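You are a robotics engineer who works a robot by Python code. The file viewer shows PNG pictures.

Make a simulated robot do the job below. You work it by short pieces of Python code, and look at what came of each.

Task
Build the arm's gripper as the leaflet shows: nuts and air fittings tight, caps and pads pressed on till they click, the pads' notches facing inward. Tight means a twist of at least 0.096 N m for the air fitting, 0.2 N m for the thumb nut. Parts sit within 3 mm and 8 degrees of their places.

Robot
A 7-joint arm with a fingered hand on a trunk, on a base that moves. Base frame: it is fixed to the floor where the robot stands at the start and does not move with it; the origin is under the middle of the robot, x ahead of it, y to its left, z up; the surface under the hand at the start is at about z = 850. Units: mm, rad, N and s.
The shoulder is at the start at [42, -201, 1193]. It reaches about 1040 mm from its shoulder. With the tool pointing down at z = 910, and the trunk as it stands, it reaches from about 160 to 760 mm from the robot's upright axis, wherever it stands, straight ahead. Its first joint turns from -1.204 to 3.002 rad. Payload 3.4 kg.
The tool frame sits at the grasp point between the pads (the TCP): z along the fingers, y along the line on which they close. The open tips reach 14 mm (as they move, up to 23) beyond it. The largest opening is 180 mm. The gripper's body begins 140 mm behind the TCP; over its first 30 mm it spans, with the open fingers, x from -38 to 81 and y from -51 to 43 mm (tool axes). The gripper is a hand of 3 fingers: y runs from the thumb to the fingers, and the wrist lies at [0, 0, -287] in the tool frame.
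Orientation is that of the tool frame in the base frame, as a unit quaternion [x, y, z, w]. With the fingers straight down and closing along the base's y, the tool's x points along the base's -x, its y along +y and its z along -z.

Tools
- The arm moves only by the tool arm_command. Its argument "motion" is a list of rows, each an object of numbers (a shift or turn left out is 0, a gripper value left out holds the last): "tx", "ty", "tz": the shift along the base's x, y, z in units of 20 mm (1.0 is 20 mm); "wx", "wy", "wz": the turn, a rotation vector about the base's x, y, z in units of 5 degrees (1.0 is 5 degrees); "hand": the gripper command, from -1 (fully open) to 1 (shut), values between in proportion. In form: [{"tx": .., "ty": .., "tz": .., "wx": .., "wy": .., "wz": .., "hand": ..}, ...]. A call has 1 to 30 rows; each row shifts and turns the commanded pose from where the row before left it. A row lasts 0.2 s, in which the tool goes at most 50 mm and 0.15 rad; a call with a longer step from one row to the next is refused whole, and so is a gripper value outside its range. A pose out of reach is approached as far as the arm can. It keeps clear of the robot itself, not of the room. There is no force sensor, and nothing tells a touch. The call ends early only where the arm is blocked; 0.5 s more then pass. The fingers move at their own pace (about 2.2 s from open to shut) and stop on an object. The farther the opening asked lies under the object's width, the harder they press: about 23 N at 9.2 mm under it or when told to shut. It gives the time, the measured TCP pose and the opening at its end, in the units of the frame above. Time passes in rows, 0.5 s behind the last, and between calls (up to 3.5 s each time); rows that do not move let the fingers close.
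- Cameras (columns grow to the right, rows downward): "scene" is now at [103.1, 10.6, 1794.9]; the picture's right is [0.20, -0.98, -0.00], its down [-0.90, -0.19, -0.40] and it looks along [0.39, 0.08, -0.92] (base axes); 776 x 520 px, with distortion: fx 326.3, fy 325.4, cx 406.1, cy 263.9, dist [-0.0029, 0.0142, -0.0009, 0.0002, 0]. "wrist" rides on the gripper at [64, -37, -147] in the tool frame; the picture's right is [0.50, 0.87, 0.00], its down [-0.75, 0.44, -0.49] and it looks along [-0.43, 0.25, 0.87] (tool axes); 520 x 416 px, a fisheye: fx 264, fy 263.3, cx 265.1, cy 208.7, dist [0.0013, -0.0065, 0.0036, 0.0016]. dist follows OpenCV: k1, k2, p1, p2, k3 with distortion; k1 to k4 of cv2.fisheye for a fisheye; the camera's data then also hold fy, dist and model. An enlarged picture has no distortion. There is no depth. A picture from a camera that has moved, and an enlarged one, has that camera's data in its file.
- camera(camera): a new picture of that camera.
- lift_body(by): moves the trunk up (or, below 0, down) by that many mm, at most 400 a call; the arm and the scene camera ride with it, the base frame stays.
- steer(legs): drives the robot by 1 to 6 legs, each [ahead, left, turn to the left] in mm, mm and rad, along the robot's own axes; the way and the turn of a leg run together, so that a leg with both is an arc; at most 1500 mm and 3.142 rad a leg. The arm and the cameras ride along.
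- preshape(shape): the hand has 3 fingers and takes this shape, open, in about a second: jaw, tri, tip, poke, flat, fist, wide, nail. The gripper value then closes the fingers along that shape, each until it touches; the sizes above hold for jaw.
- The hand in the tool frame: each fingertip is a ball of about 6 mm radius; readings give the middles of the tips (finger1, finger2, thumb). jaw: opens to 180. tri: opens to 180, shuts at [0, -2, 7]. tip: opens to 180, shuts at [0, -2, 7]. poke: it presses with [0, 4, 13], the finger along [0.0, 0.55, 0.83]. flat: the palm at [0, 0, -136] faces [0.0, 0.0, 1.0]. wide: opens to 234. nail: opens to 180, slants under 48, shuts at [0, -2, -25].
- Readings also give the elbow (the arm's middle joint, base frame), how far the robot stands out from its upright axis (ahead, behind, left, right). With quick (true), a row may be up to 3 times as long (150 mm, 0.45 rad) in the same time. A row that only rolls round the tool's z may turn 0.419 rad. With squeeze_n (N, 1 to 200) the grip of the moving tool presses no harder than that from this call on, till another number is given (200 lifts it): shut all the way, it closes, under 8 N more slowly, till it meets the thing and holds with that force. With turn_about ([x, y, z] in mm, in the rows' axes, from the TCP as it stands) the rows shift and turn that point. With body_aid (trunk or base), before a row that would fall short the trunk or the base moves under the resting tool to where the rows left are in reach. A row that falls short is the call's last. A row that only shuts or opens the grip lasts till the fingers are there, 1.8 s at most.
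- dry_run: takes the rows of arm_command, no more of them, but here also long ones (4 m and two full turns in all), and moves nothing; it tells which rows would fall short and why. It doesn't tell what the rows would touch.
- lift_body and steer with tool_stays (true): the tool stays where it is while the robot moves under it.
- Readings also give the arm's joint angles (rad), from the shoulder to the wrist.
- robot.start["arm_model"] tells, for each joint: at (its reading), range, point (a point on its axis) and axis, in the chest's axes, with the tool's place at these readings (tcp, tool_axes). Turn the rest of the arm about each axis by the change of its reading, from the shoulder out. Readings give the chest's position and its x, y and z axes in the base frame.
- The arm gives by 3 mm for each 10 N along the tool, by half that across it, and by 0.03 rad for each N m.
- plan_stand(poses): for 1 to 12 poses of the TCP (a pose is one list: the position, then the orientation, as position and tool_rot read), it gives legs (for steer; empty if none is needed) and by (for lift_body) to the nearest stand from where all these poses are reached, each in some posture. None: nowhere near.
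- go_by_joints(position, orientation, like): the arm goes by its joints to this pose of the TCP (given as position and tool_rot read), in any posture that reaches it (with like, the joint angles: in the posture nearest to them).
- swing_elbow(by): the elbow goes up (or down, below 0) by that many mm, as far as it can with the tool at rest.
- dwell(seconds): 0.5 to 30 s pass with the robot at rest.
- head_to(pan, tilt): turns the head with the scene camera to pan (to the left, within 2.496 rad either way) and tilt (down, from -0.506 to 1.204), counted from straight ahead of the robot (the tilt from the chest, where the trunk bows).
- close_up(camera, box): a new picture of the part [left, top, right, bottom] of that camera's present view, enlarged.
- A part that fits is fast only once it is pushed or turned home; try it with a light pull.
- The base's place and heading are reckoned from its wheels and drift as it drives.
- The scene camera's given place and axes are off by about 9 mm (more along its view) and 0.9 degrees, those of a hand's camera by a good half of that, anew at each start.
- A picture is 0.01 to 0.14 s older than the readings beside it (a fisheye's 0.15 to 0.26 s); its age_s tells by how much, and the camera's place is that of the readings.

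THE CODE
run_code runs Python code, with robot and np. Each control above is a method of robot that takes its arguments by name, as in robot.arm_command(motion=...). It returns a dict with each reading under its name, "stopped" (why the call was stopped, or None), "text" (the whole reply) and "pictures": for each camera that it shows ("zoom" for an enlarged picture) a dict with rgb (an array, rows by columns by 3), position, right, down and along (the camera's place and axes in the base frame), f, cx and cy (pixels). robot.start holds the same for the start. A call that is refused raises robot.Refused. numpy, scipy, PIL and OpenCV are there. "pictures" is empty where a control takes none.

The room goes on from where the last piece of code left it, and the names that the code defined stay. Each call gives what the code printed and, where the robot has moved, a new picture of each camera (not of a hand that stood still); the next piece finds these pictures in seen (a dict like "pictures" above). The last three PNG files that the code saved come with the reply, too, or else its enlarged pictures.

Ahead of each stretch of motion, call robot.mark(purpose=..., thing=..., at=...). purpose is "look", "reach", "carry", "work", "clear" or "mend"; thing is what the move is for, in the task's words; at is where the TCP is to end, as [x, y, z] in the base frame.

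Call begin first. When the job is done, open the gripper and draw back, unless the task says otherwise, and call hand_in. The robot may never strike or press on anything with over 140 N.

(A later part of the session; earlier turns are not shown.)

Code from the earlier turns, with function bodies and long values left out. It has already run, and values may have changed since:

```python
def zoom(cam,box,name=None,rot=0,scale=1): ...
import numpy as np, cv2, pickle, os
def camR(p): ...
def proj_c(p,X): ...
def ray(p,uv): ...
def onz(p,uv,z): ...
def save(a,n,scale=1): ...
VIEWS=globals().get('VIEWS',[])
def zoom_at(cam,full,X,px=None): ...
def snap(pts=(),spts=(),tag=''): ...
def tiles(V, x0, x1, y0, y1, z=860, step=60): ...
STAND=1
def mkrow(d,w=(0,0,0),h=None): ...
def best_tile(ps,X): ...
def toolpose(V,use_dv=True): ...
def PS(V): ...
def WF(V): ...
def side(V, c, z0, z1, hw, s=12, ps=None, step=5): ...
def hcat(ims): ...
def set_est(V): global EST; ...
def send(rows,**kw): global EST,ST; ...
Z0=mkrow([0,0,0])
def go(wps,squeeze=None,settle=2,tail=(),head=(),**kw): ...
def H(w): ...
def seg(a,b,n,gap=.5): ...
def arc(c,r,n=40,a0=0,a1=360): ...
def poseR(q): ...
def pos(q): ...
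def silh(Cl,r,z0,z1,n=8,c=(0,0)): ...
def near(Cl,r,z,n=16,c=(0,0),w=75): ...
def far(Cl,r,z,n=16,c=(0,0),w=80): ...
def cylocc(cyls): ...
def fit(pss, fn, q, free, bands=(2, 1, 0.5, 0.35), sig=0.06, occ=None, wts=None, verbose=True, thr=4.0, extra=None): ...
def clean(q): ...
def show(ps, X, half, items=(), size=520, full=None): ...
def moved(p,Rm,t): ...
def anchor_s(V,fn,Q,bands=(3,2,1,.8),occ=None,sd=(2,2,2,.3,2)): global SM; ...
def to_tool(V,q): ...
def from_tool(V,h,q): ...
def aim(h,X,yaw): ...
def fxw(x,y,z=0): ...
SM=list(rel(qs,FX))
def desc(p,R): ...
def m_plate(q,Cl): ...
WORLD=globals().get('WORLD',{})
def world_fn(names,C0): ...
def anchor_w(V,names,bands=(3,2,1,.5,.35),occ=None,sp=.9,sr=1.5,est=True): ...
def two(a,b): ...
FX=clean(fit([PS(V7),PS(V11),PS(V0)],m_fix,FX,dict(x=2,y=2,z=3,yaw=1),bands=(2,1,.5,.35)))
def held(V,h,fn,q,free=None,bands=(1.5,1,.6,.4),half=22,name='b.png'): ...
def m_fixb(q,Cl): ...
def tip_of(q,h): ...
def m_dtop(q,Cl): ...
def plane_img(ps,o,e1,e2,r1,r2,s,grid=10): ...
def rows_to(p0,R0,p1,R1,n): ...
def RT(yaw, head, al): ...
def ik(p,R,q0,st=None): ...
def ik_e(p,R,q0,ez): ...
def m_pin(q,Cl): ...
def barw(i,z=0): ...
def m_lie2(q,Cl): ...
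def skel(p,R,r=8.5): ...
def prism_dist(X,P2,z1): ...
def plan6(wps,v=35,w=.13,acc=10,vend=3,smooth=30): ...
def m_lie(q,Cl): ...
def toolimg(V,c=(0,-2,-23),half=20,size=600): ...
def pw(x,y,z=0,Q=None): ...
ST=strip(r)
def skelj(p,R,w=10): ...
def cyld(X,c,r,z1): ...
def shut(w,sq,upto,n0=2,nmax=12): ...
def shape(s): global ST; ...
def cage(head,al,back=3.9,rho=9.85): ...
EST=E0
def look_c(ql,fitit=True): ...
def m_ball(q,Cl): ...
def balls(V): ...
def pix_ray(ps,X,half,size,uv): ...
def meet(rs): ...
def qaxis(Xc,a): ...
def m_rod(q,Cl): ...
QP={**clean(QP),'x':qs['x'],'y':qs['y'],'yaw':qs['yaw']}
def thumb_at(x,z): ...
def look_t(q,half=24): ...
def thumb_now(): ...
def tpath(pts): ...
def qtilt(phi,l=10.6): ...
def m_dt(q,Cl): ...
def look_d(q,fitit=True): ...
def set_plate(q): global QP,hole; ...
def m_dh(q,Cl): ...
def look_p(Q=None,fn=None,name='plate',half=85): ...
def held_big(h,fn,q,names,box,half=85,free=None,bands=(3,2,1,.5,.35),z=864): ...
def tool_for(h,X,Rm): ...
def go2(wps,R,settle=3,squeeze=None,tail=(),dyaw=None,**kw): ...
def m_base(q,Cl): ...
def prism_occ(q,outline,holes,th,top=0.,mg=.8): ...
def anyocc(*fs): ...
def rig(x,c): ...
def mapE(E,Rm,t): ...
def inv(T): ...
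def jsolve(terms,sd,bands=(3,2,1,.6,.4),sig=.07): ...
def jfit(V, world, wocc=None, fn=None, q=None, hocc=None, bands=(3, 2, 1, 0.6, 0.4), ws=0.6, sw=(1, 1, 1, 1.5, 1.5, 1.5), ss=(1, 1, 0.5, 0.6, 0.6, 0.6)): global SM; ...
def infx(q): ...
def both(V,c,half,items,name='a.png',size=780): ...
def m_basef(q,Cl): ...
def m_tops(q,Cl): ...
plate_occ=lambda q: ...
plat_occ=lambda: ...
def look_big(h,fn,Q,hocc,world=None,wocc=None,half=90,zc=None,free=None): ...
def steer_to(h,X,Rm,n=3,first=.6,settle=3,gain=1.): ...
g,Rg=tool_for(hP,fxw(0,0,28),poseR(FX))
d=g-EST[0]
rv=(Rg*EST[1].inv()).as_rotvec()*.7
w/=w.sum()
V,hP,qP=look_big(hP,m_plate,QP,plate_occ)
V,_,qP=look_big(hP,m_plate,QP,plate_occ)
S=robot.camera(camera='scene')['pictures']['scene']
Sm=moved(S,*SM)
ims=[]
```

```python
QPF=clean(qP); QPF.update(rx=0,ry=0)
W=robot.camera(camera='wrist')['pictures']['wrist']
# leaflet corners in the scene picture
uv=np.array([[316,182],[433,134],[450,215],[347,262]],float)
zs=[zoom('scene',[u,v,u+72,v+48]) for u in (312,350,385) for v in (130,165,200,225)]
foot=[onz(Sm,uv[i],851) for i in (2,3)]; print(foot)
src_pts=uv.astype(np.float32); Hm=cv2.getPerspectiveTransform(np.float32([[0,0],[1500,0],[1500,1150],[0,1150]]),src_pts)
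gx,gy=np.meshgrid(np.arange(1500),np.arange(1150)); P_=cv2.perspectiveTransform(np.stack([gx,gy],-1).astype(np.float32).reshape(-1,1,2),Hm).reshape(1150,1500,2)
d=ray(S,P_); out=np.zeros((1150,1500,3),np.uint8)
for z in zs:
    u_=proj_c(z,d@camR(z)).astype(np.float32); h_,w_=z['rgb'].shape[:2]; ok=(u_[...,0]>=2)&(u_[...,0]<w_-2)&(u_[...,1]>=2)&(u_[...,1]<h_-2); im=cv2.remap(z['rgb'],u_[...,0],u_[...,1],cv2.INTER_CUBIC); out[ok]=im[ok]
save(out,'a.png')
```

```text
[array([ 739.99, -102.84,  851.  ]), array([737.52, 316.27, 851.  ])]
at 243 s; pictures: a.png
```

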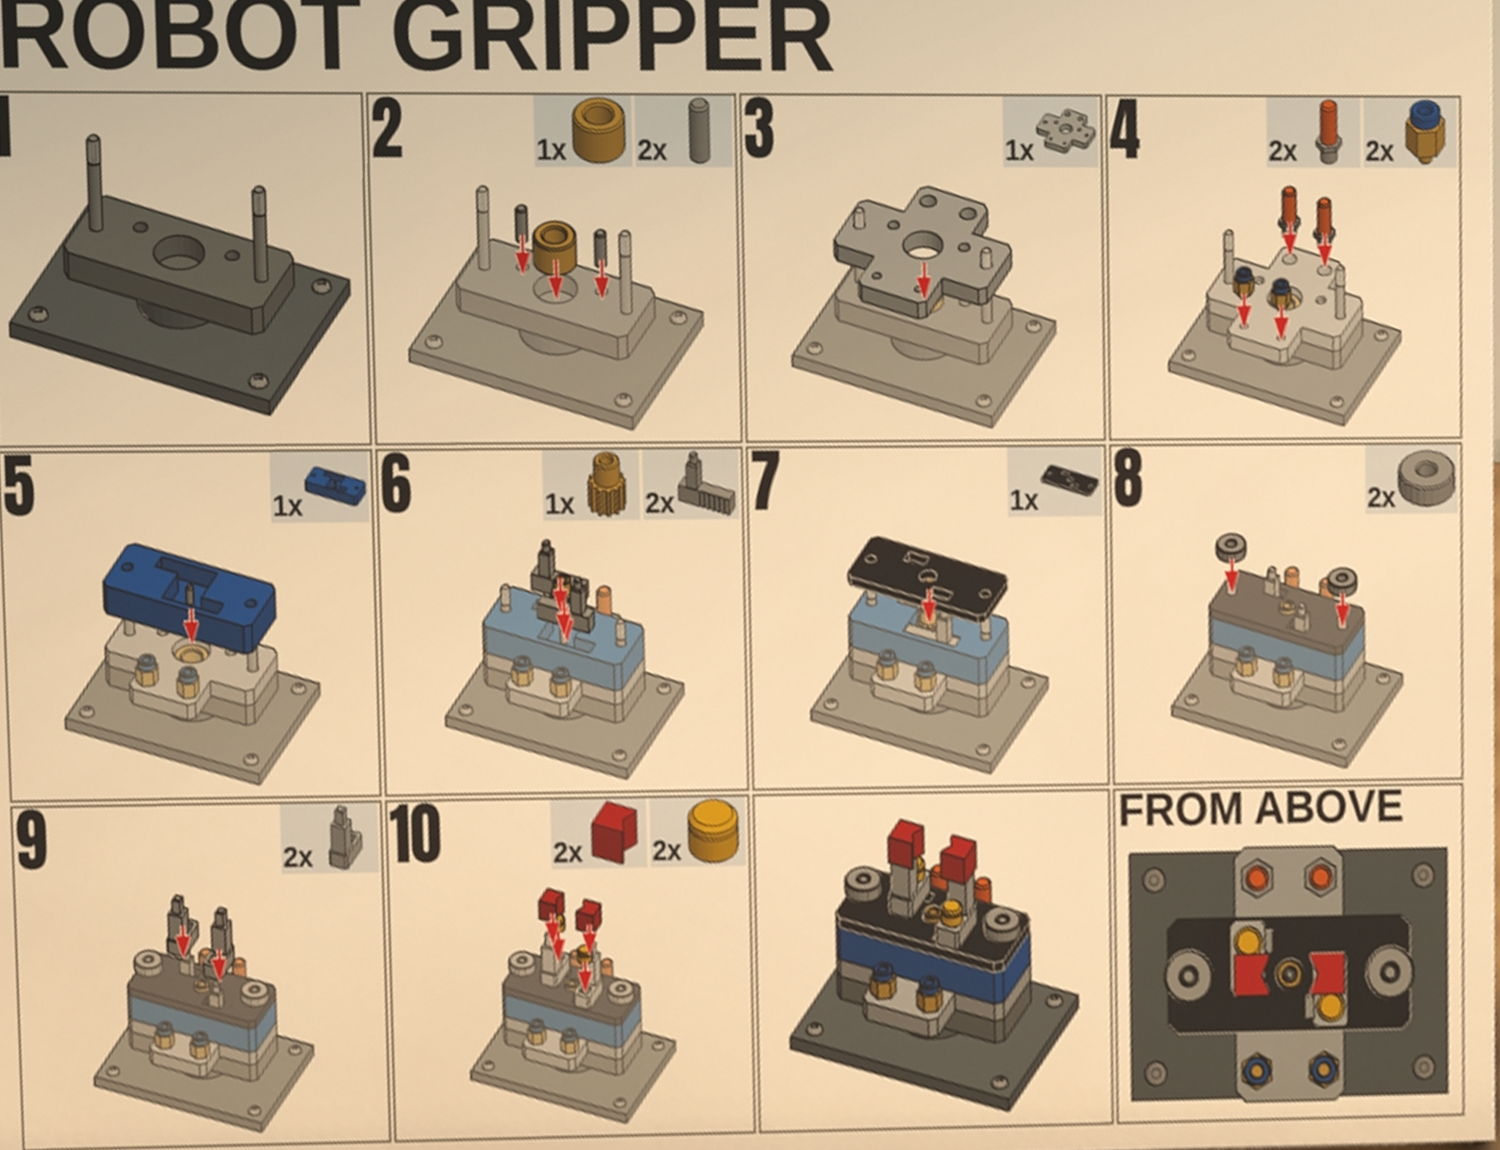

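```python
def views_of(X,mind=0,maxd=330,n=8):
    out=[]; X=np.array(X,float)
    for Vi in VIEWS:
        if Vi['stand']!=STAND or not Vi['wz'] or Vi.get('dv') is None: continue
        ps=PS(Vi); d=np.linalg.norm(ps[0]['position']-X); a=(X-ps[0]['position'])/d
        if a@camR(WF(Vi))[:,2]<.3: continue
        if best_tile(ps,X)[0]>60 and mind<d<maxd: out.append((Vi['id'],round(d),round(np.degrees(np.arccos(-a[2])))))
    return out
for X in ([645,415,875],[405,528,875],[554,145,865],[455,121,865]): print(X,views_of(X))
```

```text
[645, 415, 875] [(11, 301, 53), (15, 309, 55), (55, 254, 56), (64, 327, 69), (73, 270, 50), (74, 270, 50), (85, 256, 50)]
[405, 528, 875] [(3, 218, 7), (4, 218, 7), (5, 218, 7)]
[554, 145, 865] [(8, 275, 41), (9, 272, 41), (10, 325, 33), (11, 216, 28), (19, 292, 42), (20, 287, 43), (21, 283, 44), (23, 306, 27), (52, 187, 42)]
[455, 121, 865] [(7, 313, 23), (10, 299, 25), (94, 326, 36), (95, 321, 37), (96, 287, 42), (97, 276, 44), (98, 277, 44)]
at 243 s; pictures: none, as the robot has not moved
```

```python
ims=[side(VIEWS[i],[645,415],845,912,22,s=7) for i in (11,55,64,73,85)]
ims2=[side(VIEWS[i],[553.8,144.7],842,887,17,s=9) for i in (8,11,19,21,52)]
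ims3=[side(VIEWS[i],[455,121],842,887,17,s=9) for i in (7,94,96,97,98)]
W_=max(hcat(x).shape[1] for x in (ims,ims2,ims3)); save(np.vstack([np.pad(hcat(x),((0,0),(0,W_-hcat(x).shape[1]),(0,0))) for x in (ims,ims2,ims3)]),'a.png')
```

```text
at 243 s; pictures: a.png
```

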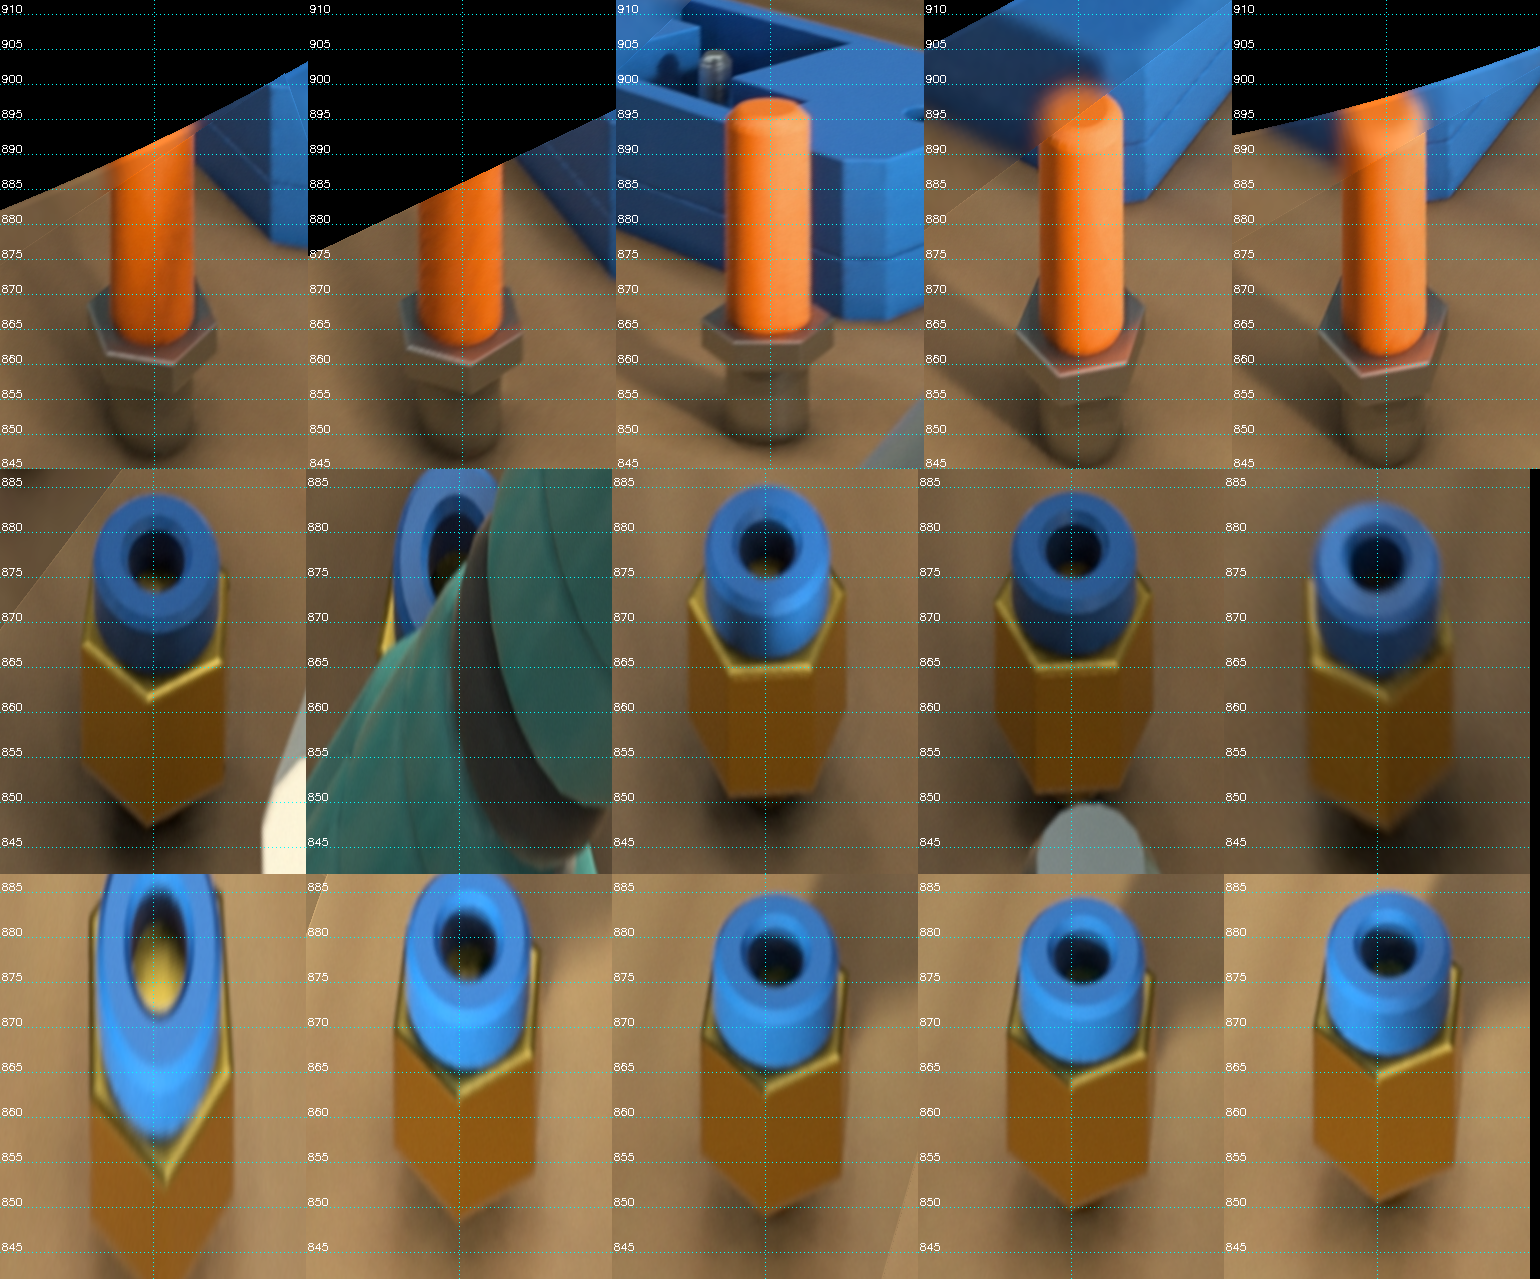

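```python
src='''
def hide(E,m):
    E=E.copy(); E[m,:3]=[3e4,0,-3e3]; return E
def hexp(R,z): return [(R*np.cos(a),R*np.sin(a),z) for a in np.radians(np.arange(0,360,60))]
def hex_edges(Cl,R,z,n=5,only_near=False):
    P=np.array(hexp(R,z)); out=[]
    for i in range(6):
        a,b=P[i],P[(i+1)%6]; E=seg(a,b,n,1.2); nr=(a+b)[:2]/np.linalg.norm((a+b)[:2])
        out.append(hide(E,np.full(n,only_near and nr@(Cl-a)[:2]/np.linalg.norm(Cl-a)<.1)))
    return np.vstack(out)
def self_hide(E,Cl,cyls): return hide(E,cylocc(cyls)(E[:,:3],Cl))
def m_sens(q,Cl):
    h=q['hh']
    top=np.vstack([arc((0,0,0),q['r1'],16),far(Cl,q['r'],-q['c'],10,w=85)])
    low=np.vstack([silh(Cl,q['r'],-h+4,-4,12),near(Cl,q['r'],-h,10),self_hide(hex_edges(Cl,q['R'],-h),Cl,[(0,0,q['r']+.4,-h,0)]),hex_edges(Cl,q['R'],-h-q['th'],4,True)])
    foot=self_hide(near(Cl,q['r'],-q['h']+1,10,w=70),Cl,[(0,0,q['R']-.3,-h-q['th'],-h)])
    return np.vstack([top,low,foot])
def m_fitg(q,Cl):
    P=np.array(hexp(q['R'],0)); an=np.arctan2(np.cross(Cl[:2],(Cl-P)[:,:2]),(Cl-P)[:,:2]@Cl[:2]); i,j=an.argmin(),an.argmax()
    return np.vstack([arc((0,0,0),q['ri'],16),far(Cl,q['r'],-q['c'],14,w=85),silh(Cl,q['r'],-q['h1']+1,-1.5,3),near(Cl,q['r'],-q['h1'],12),hex_edges(Cl,q['R'],-q['h2'],6,True)]+[seg(P[k]+[0,0,-q['h1']-2],P[k]+[0,0,-q['h2']+1],6,0) for k in (i,j)])
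'''
open('lib16.py','w').write(src); exec(src)
import warnings; warnings.filterwarnings('ignore')
def best_yaw(pss,fn,q,free,yaws,bands=(1.5,1,.6,.4)):
    res=[]
    for y in yaws:
        r=fit(pss,fn,{**q,'yaw':y},free,bands=bands,verbose=False); res.append((sum(p[1].sum() for p in r['_pts']),r))
    return fit(pss,fn,clean(max(res,key=lambda t:t[0])[1]),free,bands=bands[-2:])
vs=[11,55,64,73,85]; pss=[PS(VIEWS[i]) for i in vs]
qS=best_yaw(pss,m_sens,dict(x=645,y=415,z=896.5,r=6,r1=4.3,c=1.5,hh=30,th=4,R=9.2,h=46),dict(x=2,y=2,z=.5,yaw=10,r=.2,r1=.4,c=.4,hh=.5,th=.5,R=.4),range(0,60,12))
ims=[show(ps,pos(qS)-[0,0,23],28,[(m_sens,qS)],300) for ps in pss]
vs=[8,19,21,52,10]; pss=[PS(VIEWS[i]) for i in vs]
F0=dict(z=878.5,r=7,ri=4,c=.8,h1=6,h2=20,R=9)
qFA=best_yaw(pss,m_fitg,dict(x=553.8,y=144.7,**F0),dict(x=2,y=2,z=.5,yaw=10,r=.2,ri=.3,c=.3,h1=.5,h2=.5,R=.4),range(0,60,12))
ims2=[show(ps,pos(qFA)-[0,0,12],18,[(m_fitg,qFA)],300) for ps in pss]
vs=[7,10,94,96,98]; pss=[PS(VIEWS[i]) for i in vs]
qFB=best_yaw(pss,m_fitg,{**clean(qFA),'x':455,'y':121},dict(x=2,y=2,z=.3,yaw=10),range(0,60,12))
ims3=[show(ps,pos(qFB)-[0,0,12],18,[(m_fitg,qFB)],300) for ps in pss]
save(np.vstack([hcat(x) for x in (ims,ims2,ims3)]),'a.png')
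```

```text
x=644.83(0.07) y=415.18(0.06) z=896.06(0.12) yaw=10.39(0.87) r=5.97(0.03) r1=4.46(0.22) c=1.41(0.40) hh=29.10(0.11) th=4.42(0.09) R=9.41(0.05) | inl ['44/124 0.08', '40/124 0.09', '47/124 0.09', '26/124 0.13', '59/124 0.09']
x=554.23(0.03) y=145.19(0.06) z=878.25(0.09) yaw=48.63(0.87) r=6.91(0.05) ri=3.91(0.05) c=0.87(0.12) h1=6.05(0.15) h2=19.20(0.14) R=8.78(0.04) | inl ['12/96 0.12', '68/96 0.10', '69/96 0.07', '13/96 0.09', '50/96 0.08']
x=455.67(0.03) y=121.98(0.10) z=877.88(0.15) yaw=39.01(0.66) | inl ['56/96 0.07', '32/96 0.12', '22/96 0.11', '41/96 0.11', '20/96 0.10']
at 243 s; pictures: a.png
```

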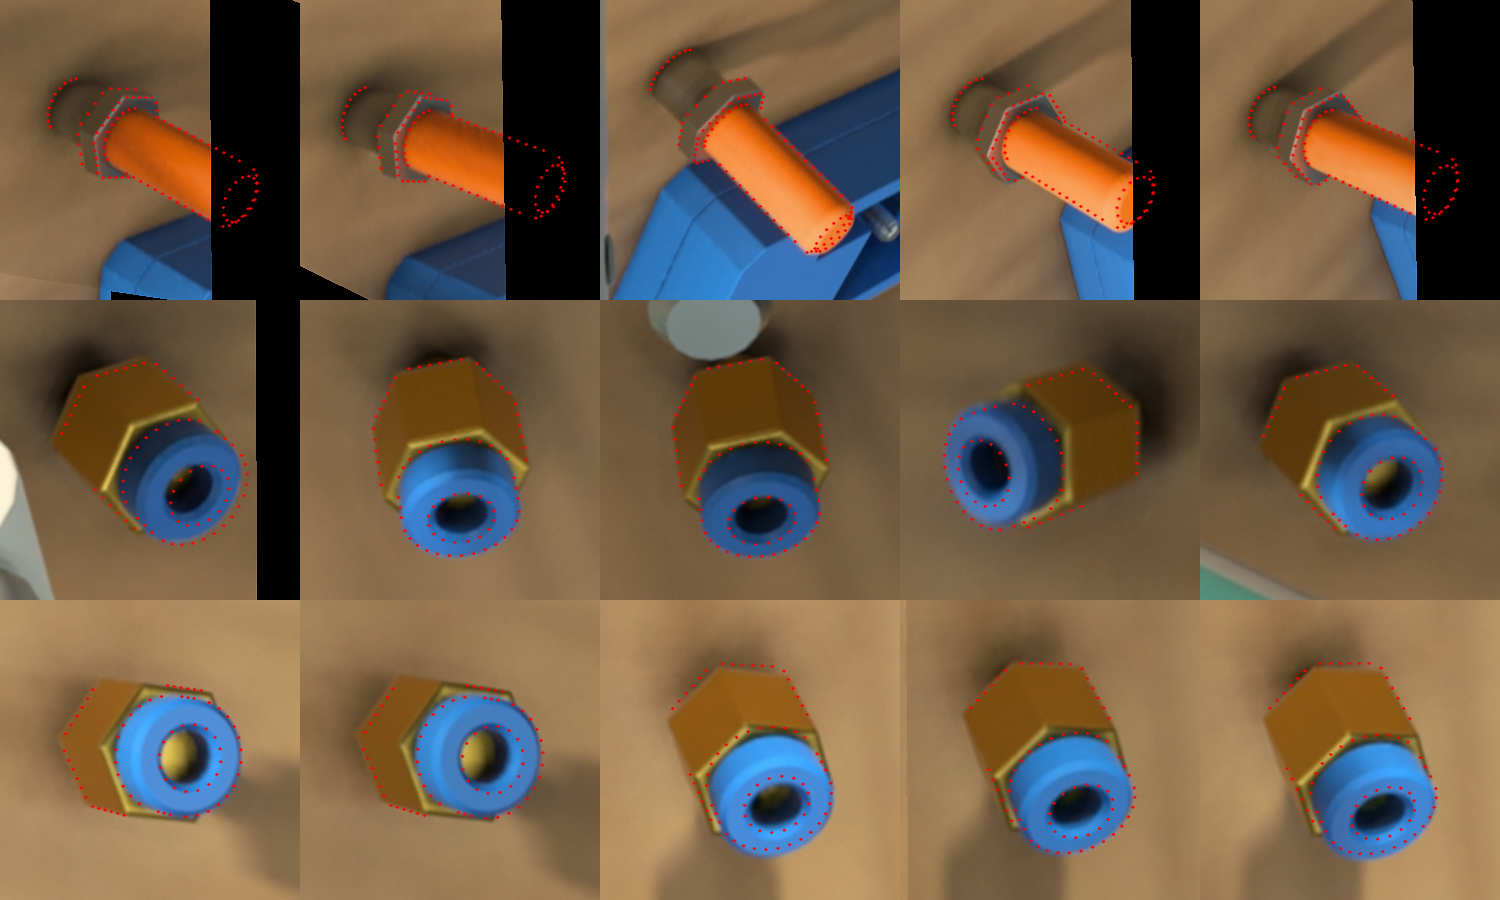

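```python
WORLD['fix']=(m_fixb,FX)
gS=np.array([qS['x'],qS['y'],qS['z']-17+7])
robot.mark(purpose='reach',thing='sensor',at=list(map(float,gS)))
go([[EST[0][0],EST[0][1],990],[gS[0]-8,gS[1]-40,985],[gS[0],gS[1],935],gS+[0,0,1]],yaw=-60,v=45,acc=12,vend=3,width=27,hat=.2,ywin=(.17,.8),rnd=45,settle=3); print(ST['fingertips'])
def look_part(fn,q,names=(),half=30,free=None,bands=(2,1.5,1,.6,.4),dz=12,scene=True,ws=.5):
    c=pos(q)-[0,0,dz]; V=snap(pts=[c,pos(q),pos(q)-[0,0,2*dz]],spts=[c] if scene else [])
    for n in names:
        o=pos(WORLD[n][1]); hx,hy=(20,110) if n=='bar' else (60,70); tiles(V,o[0]-hx,o[0]+hx,o[1]-hy,o[1]+hy,z=o[2],step=70)
    if names: anchor_w(V,list(names))
    else: set_est(V)
    V['SS']=[moved(p,*SM) for p in V['sz']]
    q=fit([PS(V)],fn,clean(q),free or dict(x=2,y=2,z=.3,yaw=10),bands=bands); print('tool',desc(*toolpose(V)),'part in tool',to_tool(V,q)[0])
    both(V,c,half,[(fn,q)],size=700); return V,q
V,qS=look_part(m_sens,qS,['hous','cover'],dz=20)
```

```text
t 247.6 pos [644.4, 419.0, 887.9] yaw -59.8 lean(mrad) -5 3 w 26.3 q [1.735, 0.45, -1.724, 1.721, 1.637, -1.449, 0.737] stopped None
   read-est [-0.43  3.82  0.84] rot [3.   5.19 2.71]
[[16.5, 9.6, 7.9], [-16.9, 10.4, 6.7], [0.6, -19.9, 6.8]]
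x=580.96(0.16) y=457.49(0.17) z=1042.87(0.11) yaw=-0.03(0.02) rx=-1.23(0.81) ry=-0.33(0.81) | inl ['354/572 0.08']
x=644.91(0.11) y=415.38(0.09) z=896.11(0.29) yaw=6.23(1.40) | inl ['66/124 0.10']
tool [645.15 417.01 887.63] yaw -59.74 tilt [2.84 4.16] part in tool [-1.25 -1.04 -8.48]
at 248 s; pictures: scene, wrist, a.png
```

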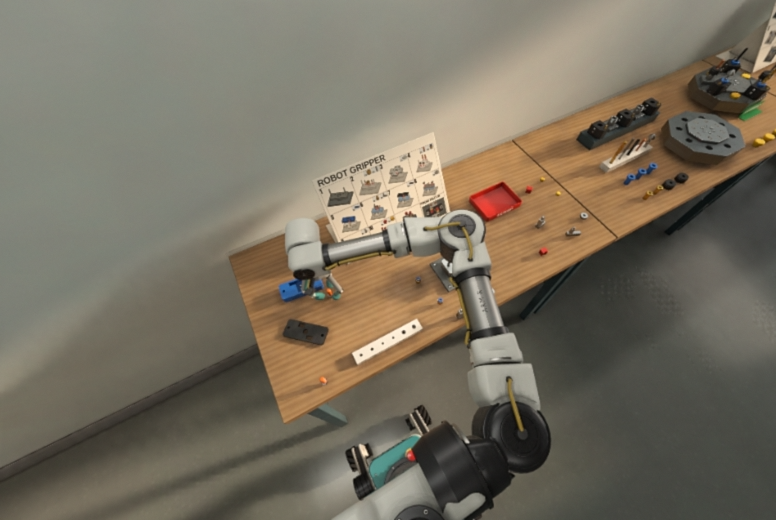

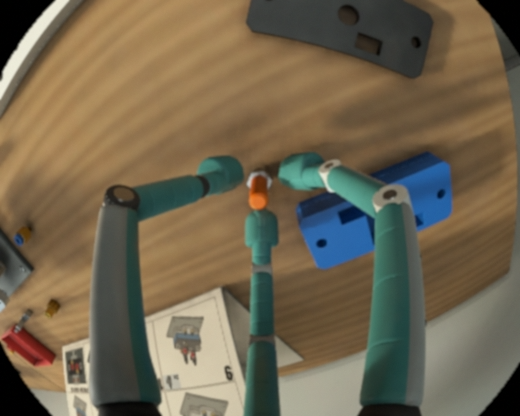

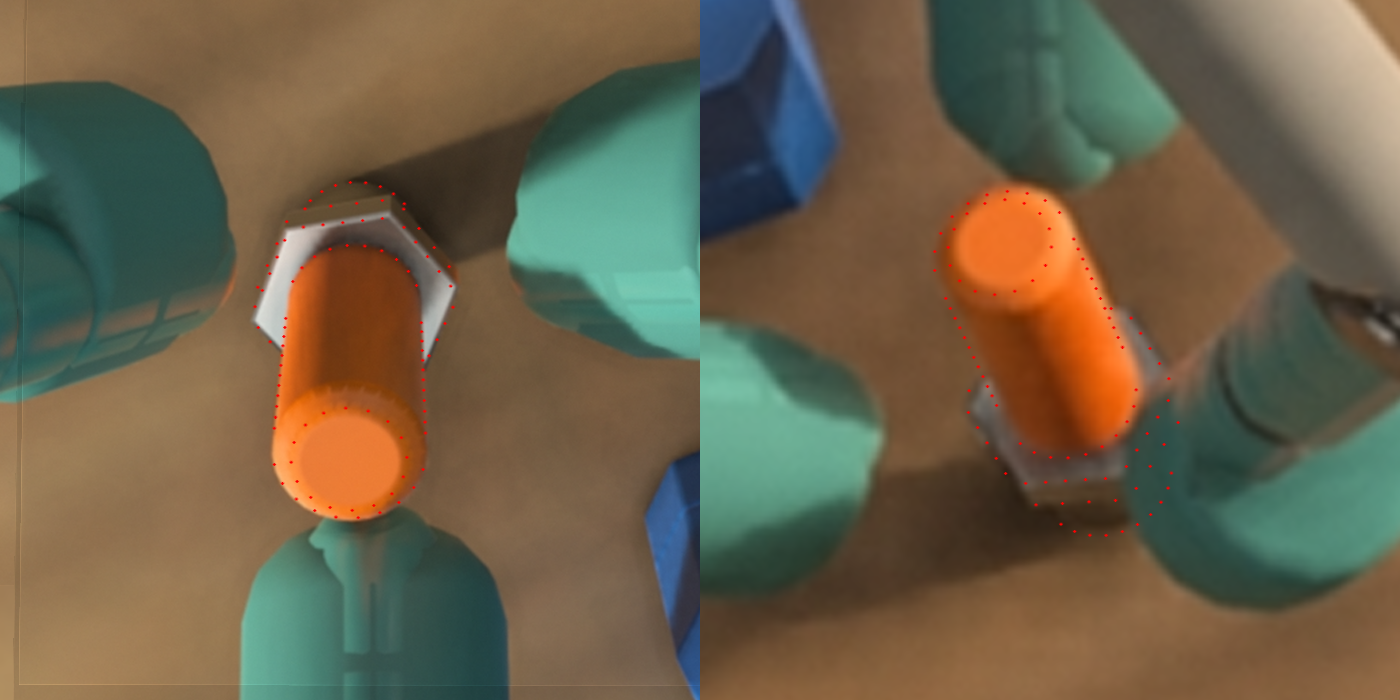

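```python
def centre_on(q,z,gain=.85):
    d=np.r_[(pos(q)-EST[0])[:2]*gain,z-EST[0][2]]; return [mkrow(d/2),mkrow(d/2),Z0]
robot.mark(purpose='reach',thing='sensor',at=[qS['x'],qS['y'],886.])
send(centre_on(qS,886.3)+[H(6),Z0,Z0,Z0],squeeze_n=5); print(ST['fingertips'])
hS=(np.array([0,0,EST[0][2]-qS['z']]),EST[1].inv().as_matrix()@poseR(qS))
def pf(x,y,z=0): return pw(x,y,z,QPF)
g=aim(hS,pf(47,-17,46+7),-60); print(g)
robot.mark(purpose='carry',thing='sensor',at=list(map(float,g-[0,0,19])))
go([[EST[0][0],EST[0][1],925],[600,120,982],[g[0]+1,g[1]+3,982],g],yaw=-60,v=40,acc=9,vend=3,rnd=35,settle=3); print(ST['fingertips'])
def m_studs(q,Cl): return np.vstack([arc((0,54*s,FX['hs']),FX['rs'],16) for s in (1,-1)])
def look_in(h,fn,q,at,half=30,free=None,world=None,wocc=None,hocc=None,bands=(1.5,1,.6,.4),zt=None,thr=4.):
    world=world or PW; c=EST[0]+EST[1].apply(h[0]); o=pos(world[0][1])
    V=snap(pts=[c,at,(c+at)/2],spts=[(c+at)/2,o,o+[0,45,0],o-[0,45,0]]); tiles(V,o[0]-62,o[0]+62,o[1]-66,o[1]+66,z=o[2],step=70)
    e0=EST[0].copy(); q=fit([PS(V)],fn,from_tool(V,h,q),free or dict(x=1.5,y=1.5,z=1,rx=40,ry=40,yaw=10),bands=bands,verbose=False,thr=thr)
    q=jfit(V,world,wocc,None,q,hocc); print('tool',desc(*toolpose(V)),'vs est',EST[0]-e0)
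    q=fit([PS(V),V['SS']],fn,clean(q),free or dict(x=1.5,y=1.5,z=1,rx=40,ry=40,yaw=10),bands=bands[-3:],wts=[1,.6],thr=thr); h2=to_tool(V,q); print('in tool',h2[0],'was',h[0])
    both(V,(pos(q)+at)/2,half,[(fn,q)]+list(world)); return V,h2,q
PW=[(m_plate,QPF),(m_studs,FX)]
V,hS,qS=look_in(hS,m_sens,qS,pf(47,-17),half=36); print('foot',tip_of(qS,45.6)-pf(47,-17))
```

```text
t 249.9 pos [643.8, 415.4, 885.9] yaw -59.8 lean(mrad) -5 3 w 8.8 q [1.733, 0.456, -1.724, 1.726, 1.634, -1.447, 0.737] stopped None
   read-est [-1.15 -0.22 -0.4 ] rot [ 0.15  1.05 -1.84]
[[8.9, 5.5, 7.6], [-8.7, 4.7, 6.8], [0.0, -9.9, 7.1]]
[581.99 -23.83 951.6 ]
t 254.2 pos [581.1, -23.8, 951.6] yaw -59.8 lean(mrad) -1 -6 w 7.9 q [1.84, 1.278, -1.681, 1.798, 1.634, -1.639, -0.007] stopped None
   read-est [-0.89  0.03  0.  ] rot [-6.19  1.27  2.71]
[[8.9, 5.5, 7.6], [-8.7, 4.7, 6.8], [0.0, -9.9, 7.1]]
 inl ['287/353 0.08', '297/427 0.09'] x [-1.22  0.24 -0.73  0.45  0.46  0.7 ] sd [0.24 0.24 0.09 1.17 1.17 0.52] scene [-0.02  0.09  0.22 -0.06 -0.04  0.02]
tool [582.06 -24.85 951.55] yaw -59.73 tilt [-5.9   0.47] vs est [ 0.08 -1.03 -0.05]
x=582.43(0.26) y=-24.58(0.17) z=962.31(0.49) rx=-7.31(4.20) ry=-7.87(3.91) yaw=8.55(2.10) | inl ['37/124 0.07', '20/124 0.10']
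in tool [ -0.     0.42 -10.76] was [ 0.    0.   -9.81]
foot [ 0.81 -1.08  8.31]
at 254 s; pictures: scene, wrist, a.png
```

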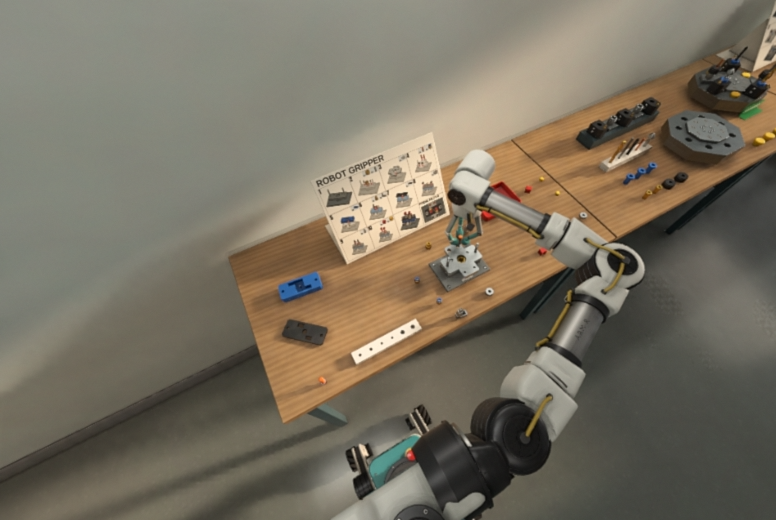

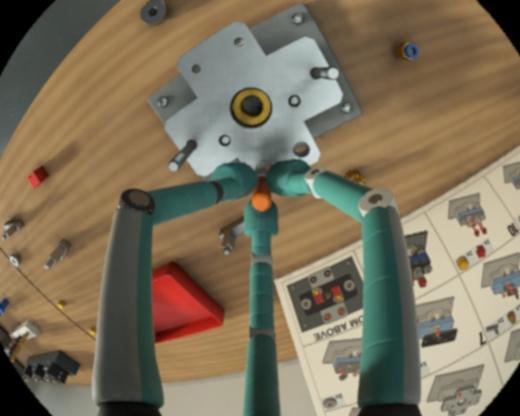

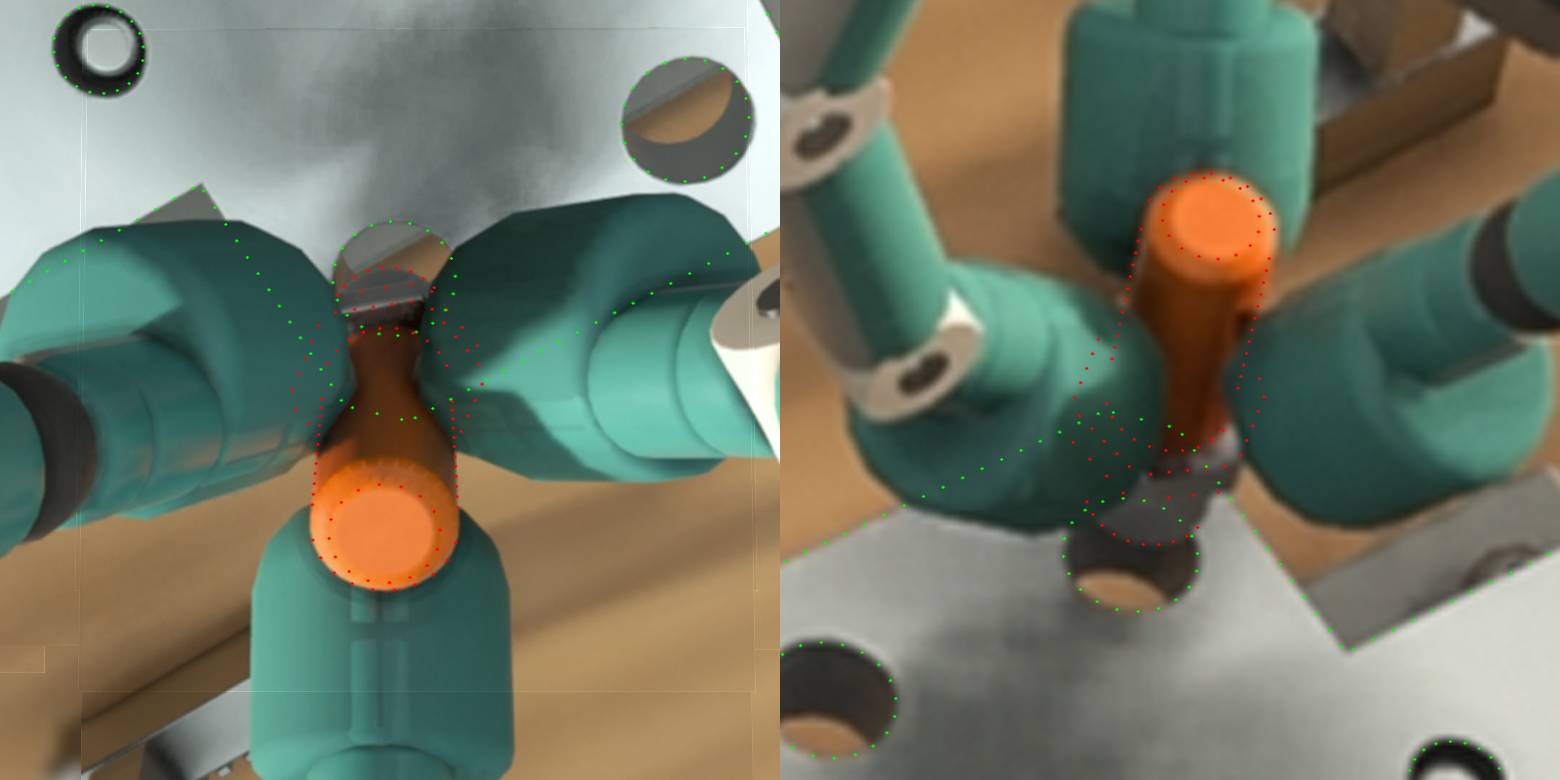

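```python
def approach(err,dz,gain=.8,n=None,settle=3):
    n=n or max(2,int(np.ceil(abs(dz)/2.5))); m=max(1,min(2,n-1))
    return send([mkrow([-err[0]*gain/m*(i<m),-err[1]*gain/m*(i<m),dz/n]) for i in range(n)]+[Z0]*settle)
e=tip_of(qS,45.6)-pf(47,-17); approach(e,-(e[2]-1.8))
V,hS,qS=look_in(hS,m_sens,qS,pf(47,-17),half=32,free=dict(x=1,y=1,z=.4,rx=10,ry=10,yaw=3)); e=tip_of(qS,45.6)-pf(47,-17); print('foot',e)
```

```text
t 255.5 pos [580.1, -23.3, 944.6] yaw -59.8 lean(mrad) -1 -6 w 7.9 q [1.829, 1.279, -1.682, 1.803, 1.628, -1.625, -0.003] stopped None
   read-est [-1.32  0.69 -0.45] rot [-0.3   0.78 -1.99]
 inl ['262/349 0.09', '290/415 0.09'] x [ 0.83 -0.66 -0.06 -0.28 -0.86  0.43] sd [0.23 0.25 0.1  1.26 1.16 0.56] scene [-0.11  0.05  0.19 -0.05 -0.02  0.03]
tool [581.14 -23.73 944.92] yaw -59.79 tilt [-5.24 -1.29] vs est [-0.27  0.26 -0.13]
x=581.44(0.18) y=-23.52(0.13) z=955.66(0.34) rx=-3.44(4.12) ry=-14.85(3.30) yaw=8.05(2.06) | inl ['38/124 0.07', '14/124 0.09']
in tool [ -0.03   0.35 -10.74] was [ -0.     0.42 -10.76]
foot [0.13 0.15 1.66]
at 256 s; pictures: scene, wrist, a.png
```

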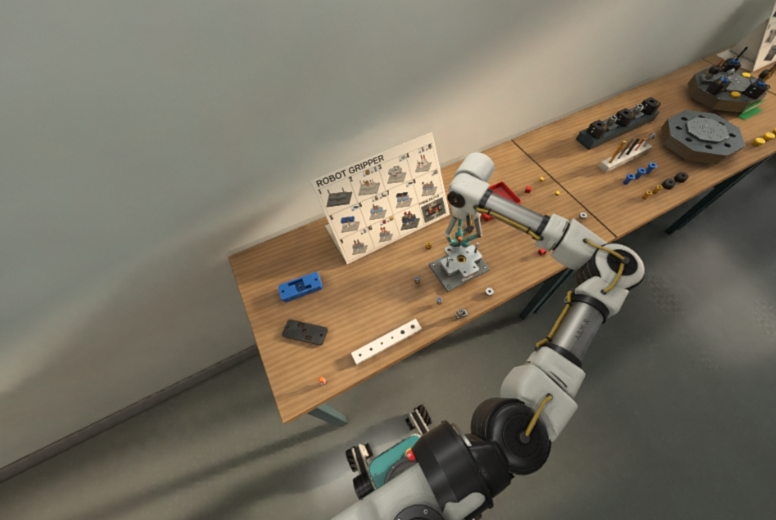

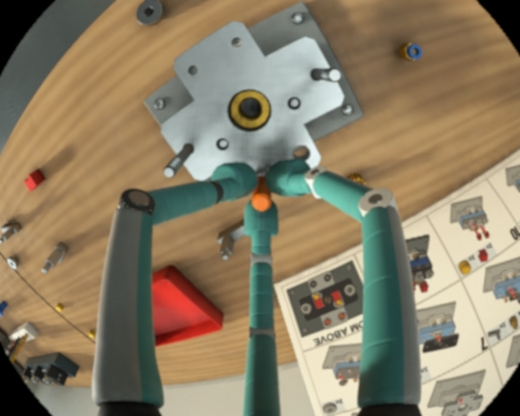

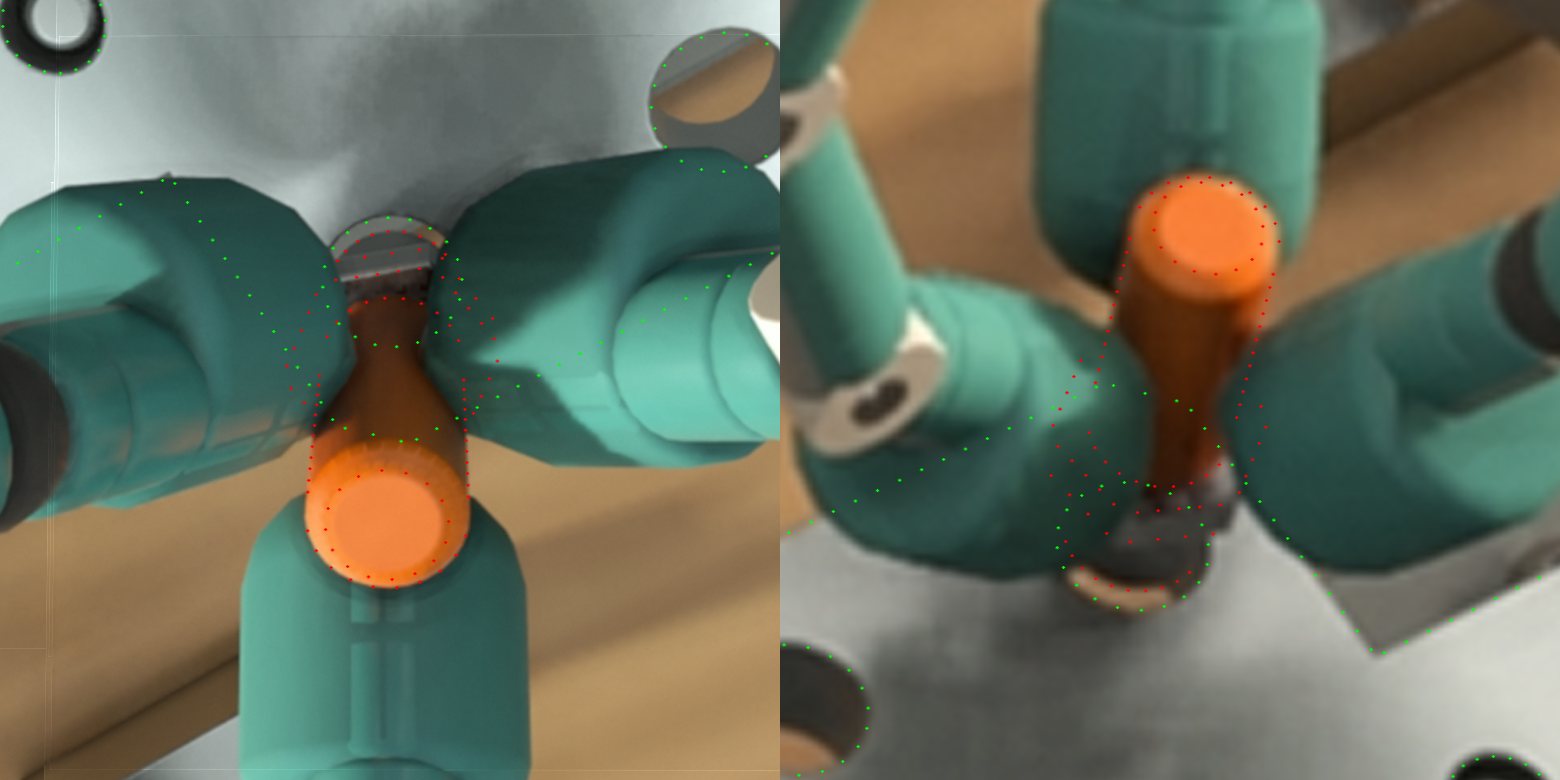

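```python
send([mkrow([0,0,-z]) for z in (1.5,2,2.5,3,2.7,1.8)]+[Z0]*3)
V,hS,qS=look_in(hS,m_sens,qS,pf(47,-17),half=28,free=dict(x=1,y=1,z=2,rx=20,ry=20,yaw=3)); e=tip_of(qS,45.6)-pf(47,-17); print('foot',e)
```

```text
t 257.4 pos [582.1, -22.5, 932.8] yaw -59.8 lean(mrad) -1 -6 w 10.4 q [1.805, 1.279, -1.689, 1.803, 1.614, -1.599, -0.003] stopped None
   read-est [0.96 1.23 1.38] rot [-0.95  2.54 -0.94]
 inl ['255/343 0.08', '263/399 0.09'] x [ 0.88 -0.72 -0.95 -0.38 -1.07 -0.04] sd [0.21 0.23 0.1  1.25 1.17 0.58] scene [-0.02  0.13  0.2  -0.05 -0.05  0.01]
tool [582.03 -23.56 931.63] yaw -59.78 tilt [-4.5  -0.16] vs est [0.88 0.17 0.21]
x=582.43(0.38) y=-23.51(0.27) z=942.84(0.79) rx=-0.89(6.97) ry=-2.22(4.84) yaw=9.40(2.03) | inl ['33/124 0.06', '6/124 0.11']
in tool [ -0.2    0.35 -11.22] was [ -0.03   0.35 -10.74]
foot [  0.54   0.28 -11.16]
at 257 s; pictures: scene, wrist, a.png
```

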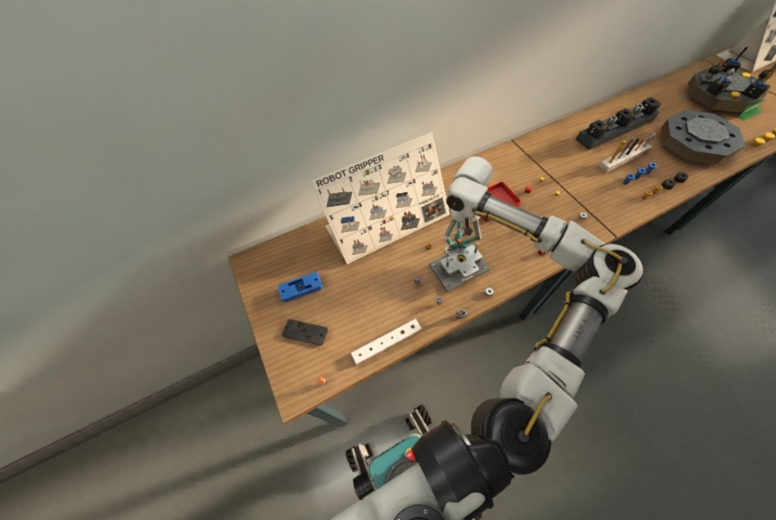

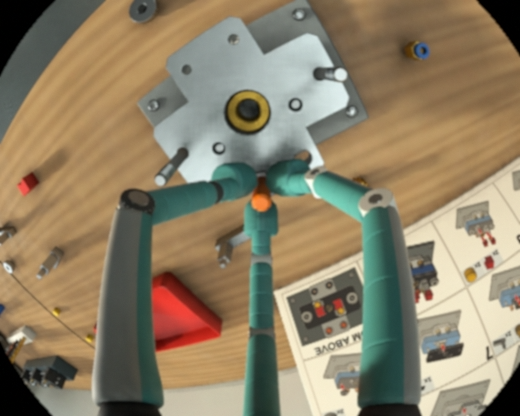

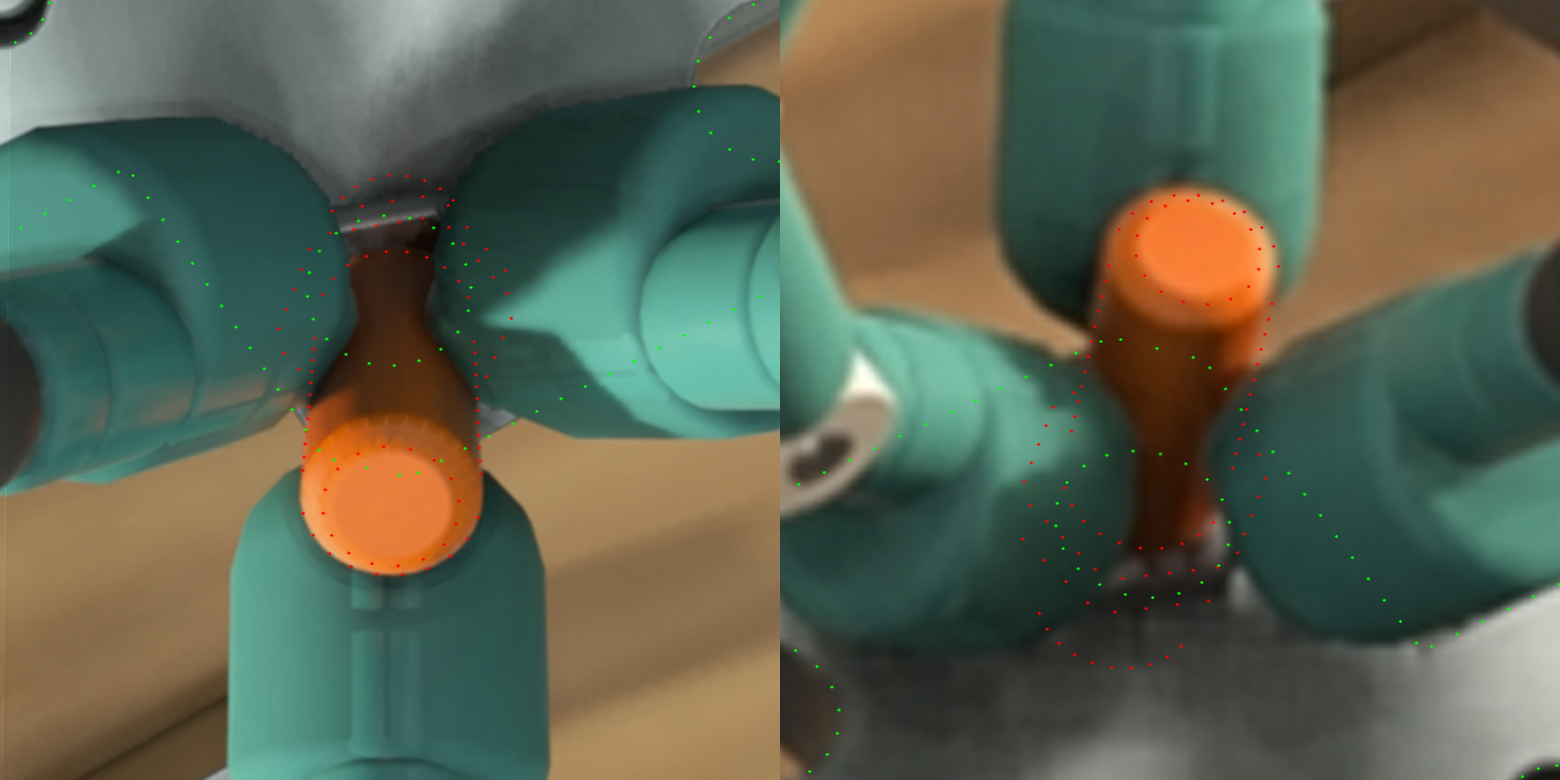

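```python
qSA=clean(qS); ST0={k:qS[k] for k in ('r','r1','c','hh','th','R','h')}
pss=[PS(VIEWS[3]),PS(VIEWS[5])]
qS=best_yaw(pss,m_sens,dict(x=405,y=528,z=896.1,**ST0),dict(x=4,y=4,z=.3,yaw=10),range(0,60,12),bands=(4,3,2,1,.6,.4))
gS=np.array([qS['x'],qS['y'],887.])
robot.mark(purpose='clear',thing='sensor',at=list(map(float,EST[0]+[0,0,50])))
send([H(26)],squeeze_n=20)
robot.mark(purpose='reach',thing='sensor',at=list(map(float,gS)))
go([[EST[0][0],EST[0][1],995],[gS[0]+15,gS[1]-45,985],[gS[0],gS[1],935],gS],yaw=-60,v=45,acc=12,vend=3,rnd=40,settle=3); print(ST['fingertips'])
V,qS=look_part(m_sens,qS,['bar','cover'],dz=20)
V2=snap(spts=[pf(47,-17,15),pf(0,0),pf(0,45),pf(0,-45)]); anchor_s(V2,m_plate,QPF)
qSA=fit([V2['SS']],m_sens,{**qSA,'x':pf(47,-17)[0],'y':pf(47,-17)[1],'z':QPF['z']+33.6,'rx':0,'ry':0},dict(x=.2,y=.2,z=3,rx=20,ry=20,yaw=5),thr=8); print(pos(qSA)-pf(47,-17))
save(show(V2['SS'],pf(47,-17,15),30,[(m_sens,qSA),(m_plate,QPF)],600),'b.png')
```

```text
x=403.86(0.04) y=530.56(0.04) z=896.10(0.28) yaw=11.18(1.07) | inl ['65/124 0.07', '46/124 0.12']
t 258.8 pos [582.1, -22.4, 932.4] yaw -59.8 lean(mrad) -1 -6 w 26.1 q [1.803, 1.279, -1.689, 1.805, 1.614, -1.599, -0.003] stopped None
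   read-est [0.07 1.16 0.77] rot [-1.7   1.41 -1.17]
t 263.4 pos [401.4, 531.5, 889.8] yaw -60.4 lean(mrad) 0 0 w 25.9 q [1.808, 0.281, -1.759, 2.299, 1.597, -1.361, 1.485] stopped None
   read-est [-2.46  0.94  2.8 ] rot [-0.   -0.   -7.22]
[[16.0, 9.9, 7.0], [-16.9, 9.0, 6.7], [0.3, -18.8, 6.9]]
x=338.21(0.22) y=571.08(0.21) z=1041.26(0.27) yaw=-0.04(0.04) rx=-1.29(0.72) ry=-0.81(0.79) | inl ['238/420 0.07']
x=404.13(0.11) y=530.62(0.07) z=896.16(0.26) yaw=9.35(1.89) | inl ['76/124 0.08']
tool [402.9  530.7  888.05] yaw -60.28 tilt [0.56 1.95] part in tool [-0.67  1.02 -8.12]
x=535.77(0.39) y=-7.59(0.46) z=907.24(0.93) yaw=0.03(0.07) rx=0.34(1.74) ry=0.64(1.68) | inl ['153/432 0.09']
x=582.03(0.19) y=-23.79(0.19) z=943.17(0.36) rx=0.21(16.93) ry=0.76(15.03) yaw=8.74(4.33) | inl ['10/124 0.11']
[ 0.04  0.03 34.77]
at 263 s; pictures: scene, wrist, a.png, b.png
```

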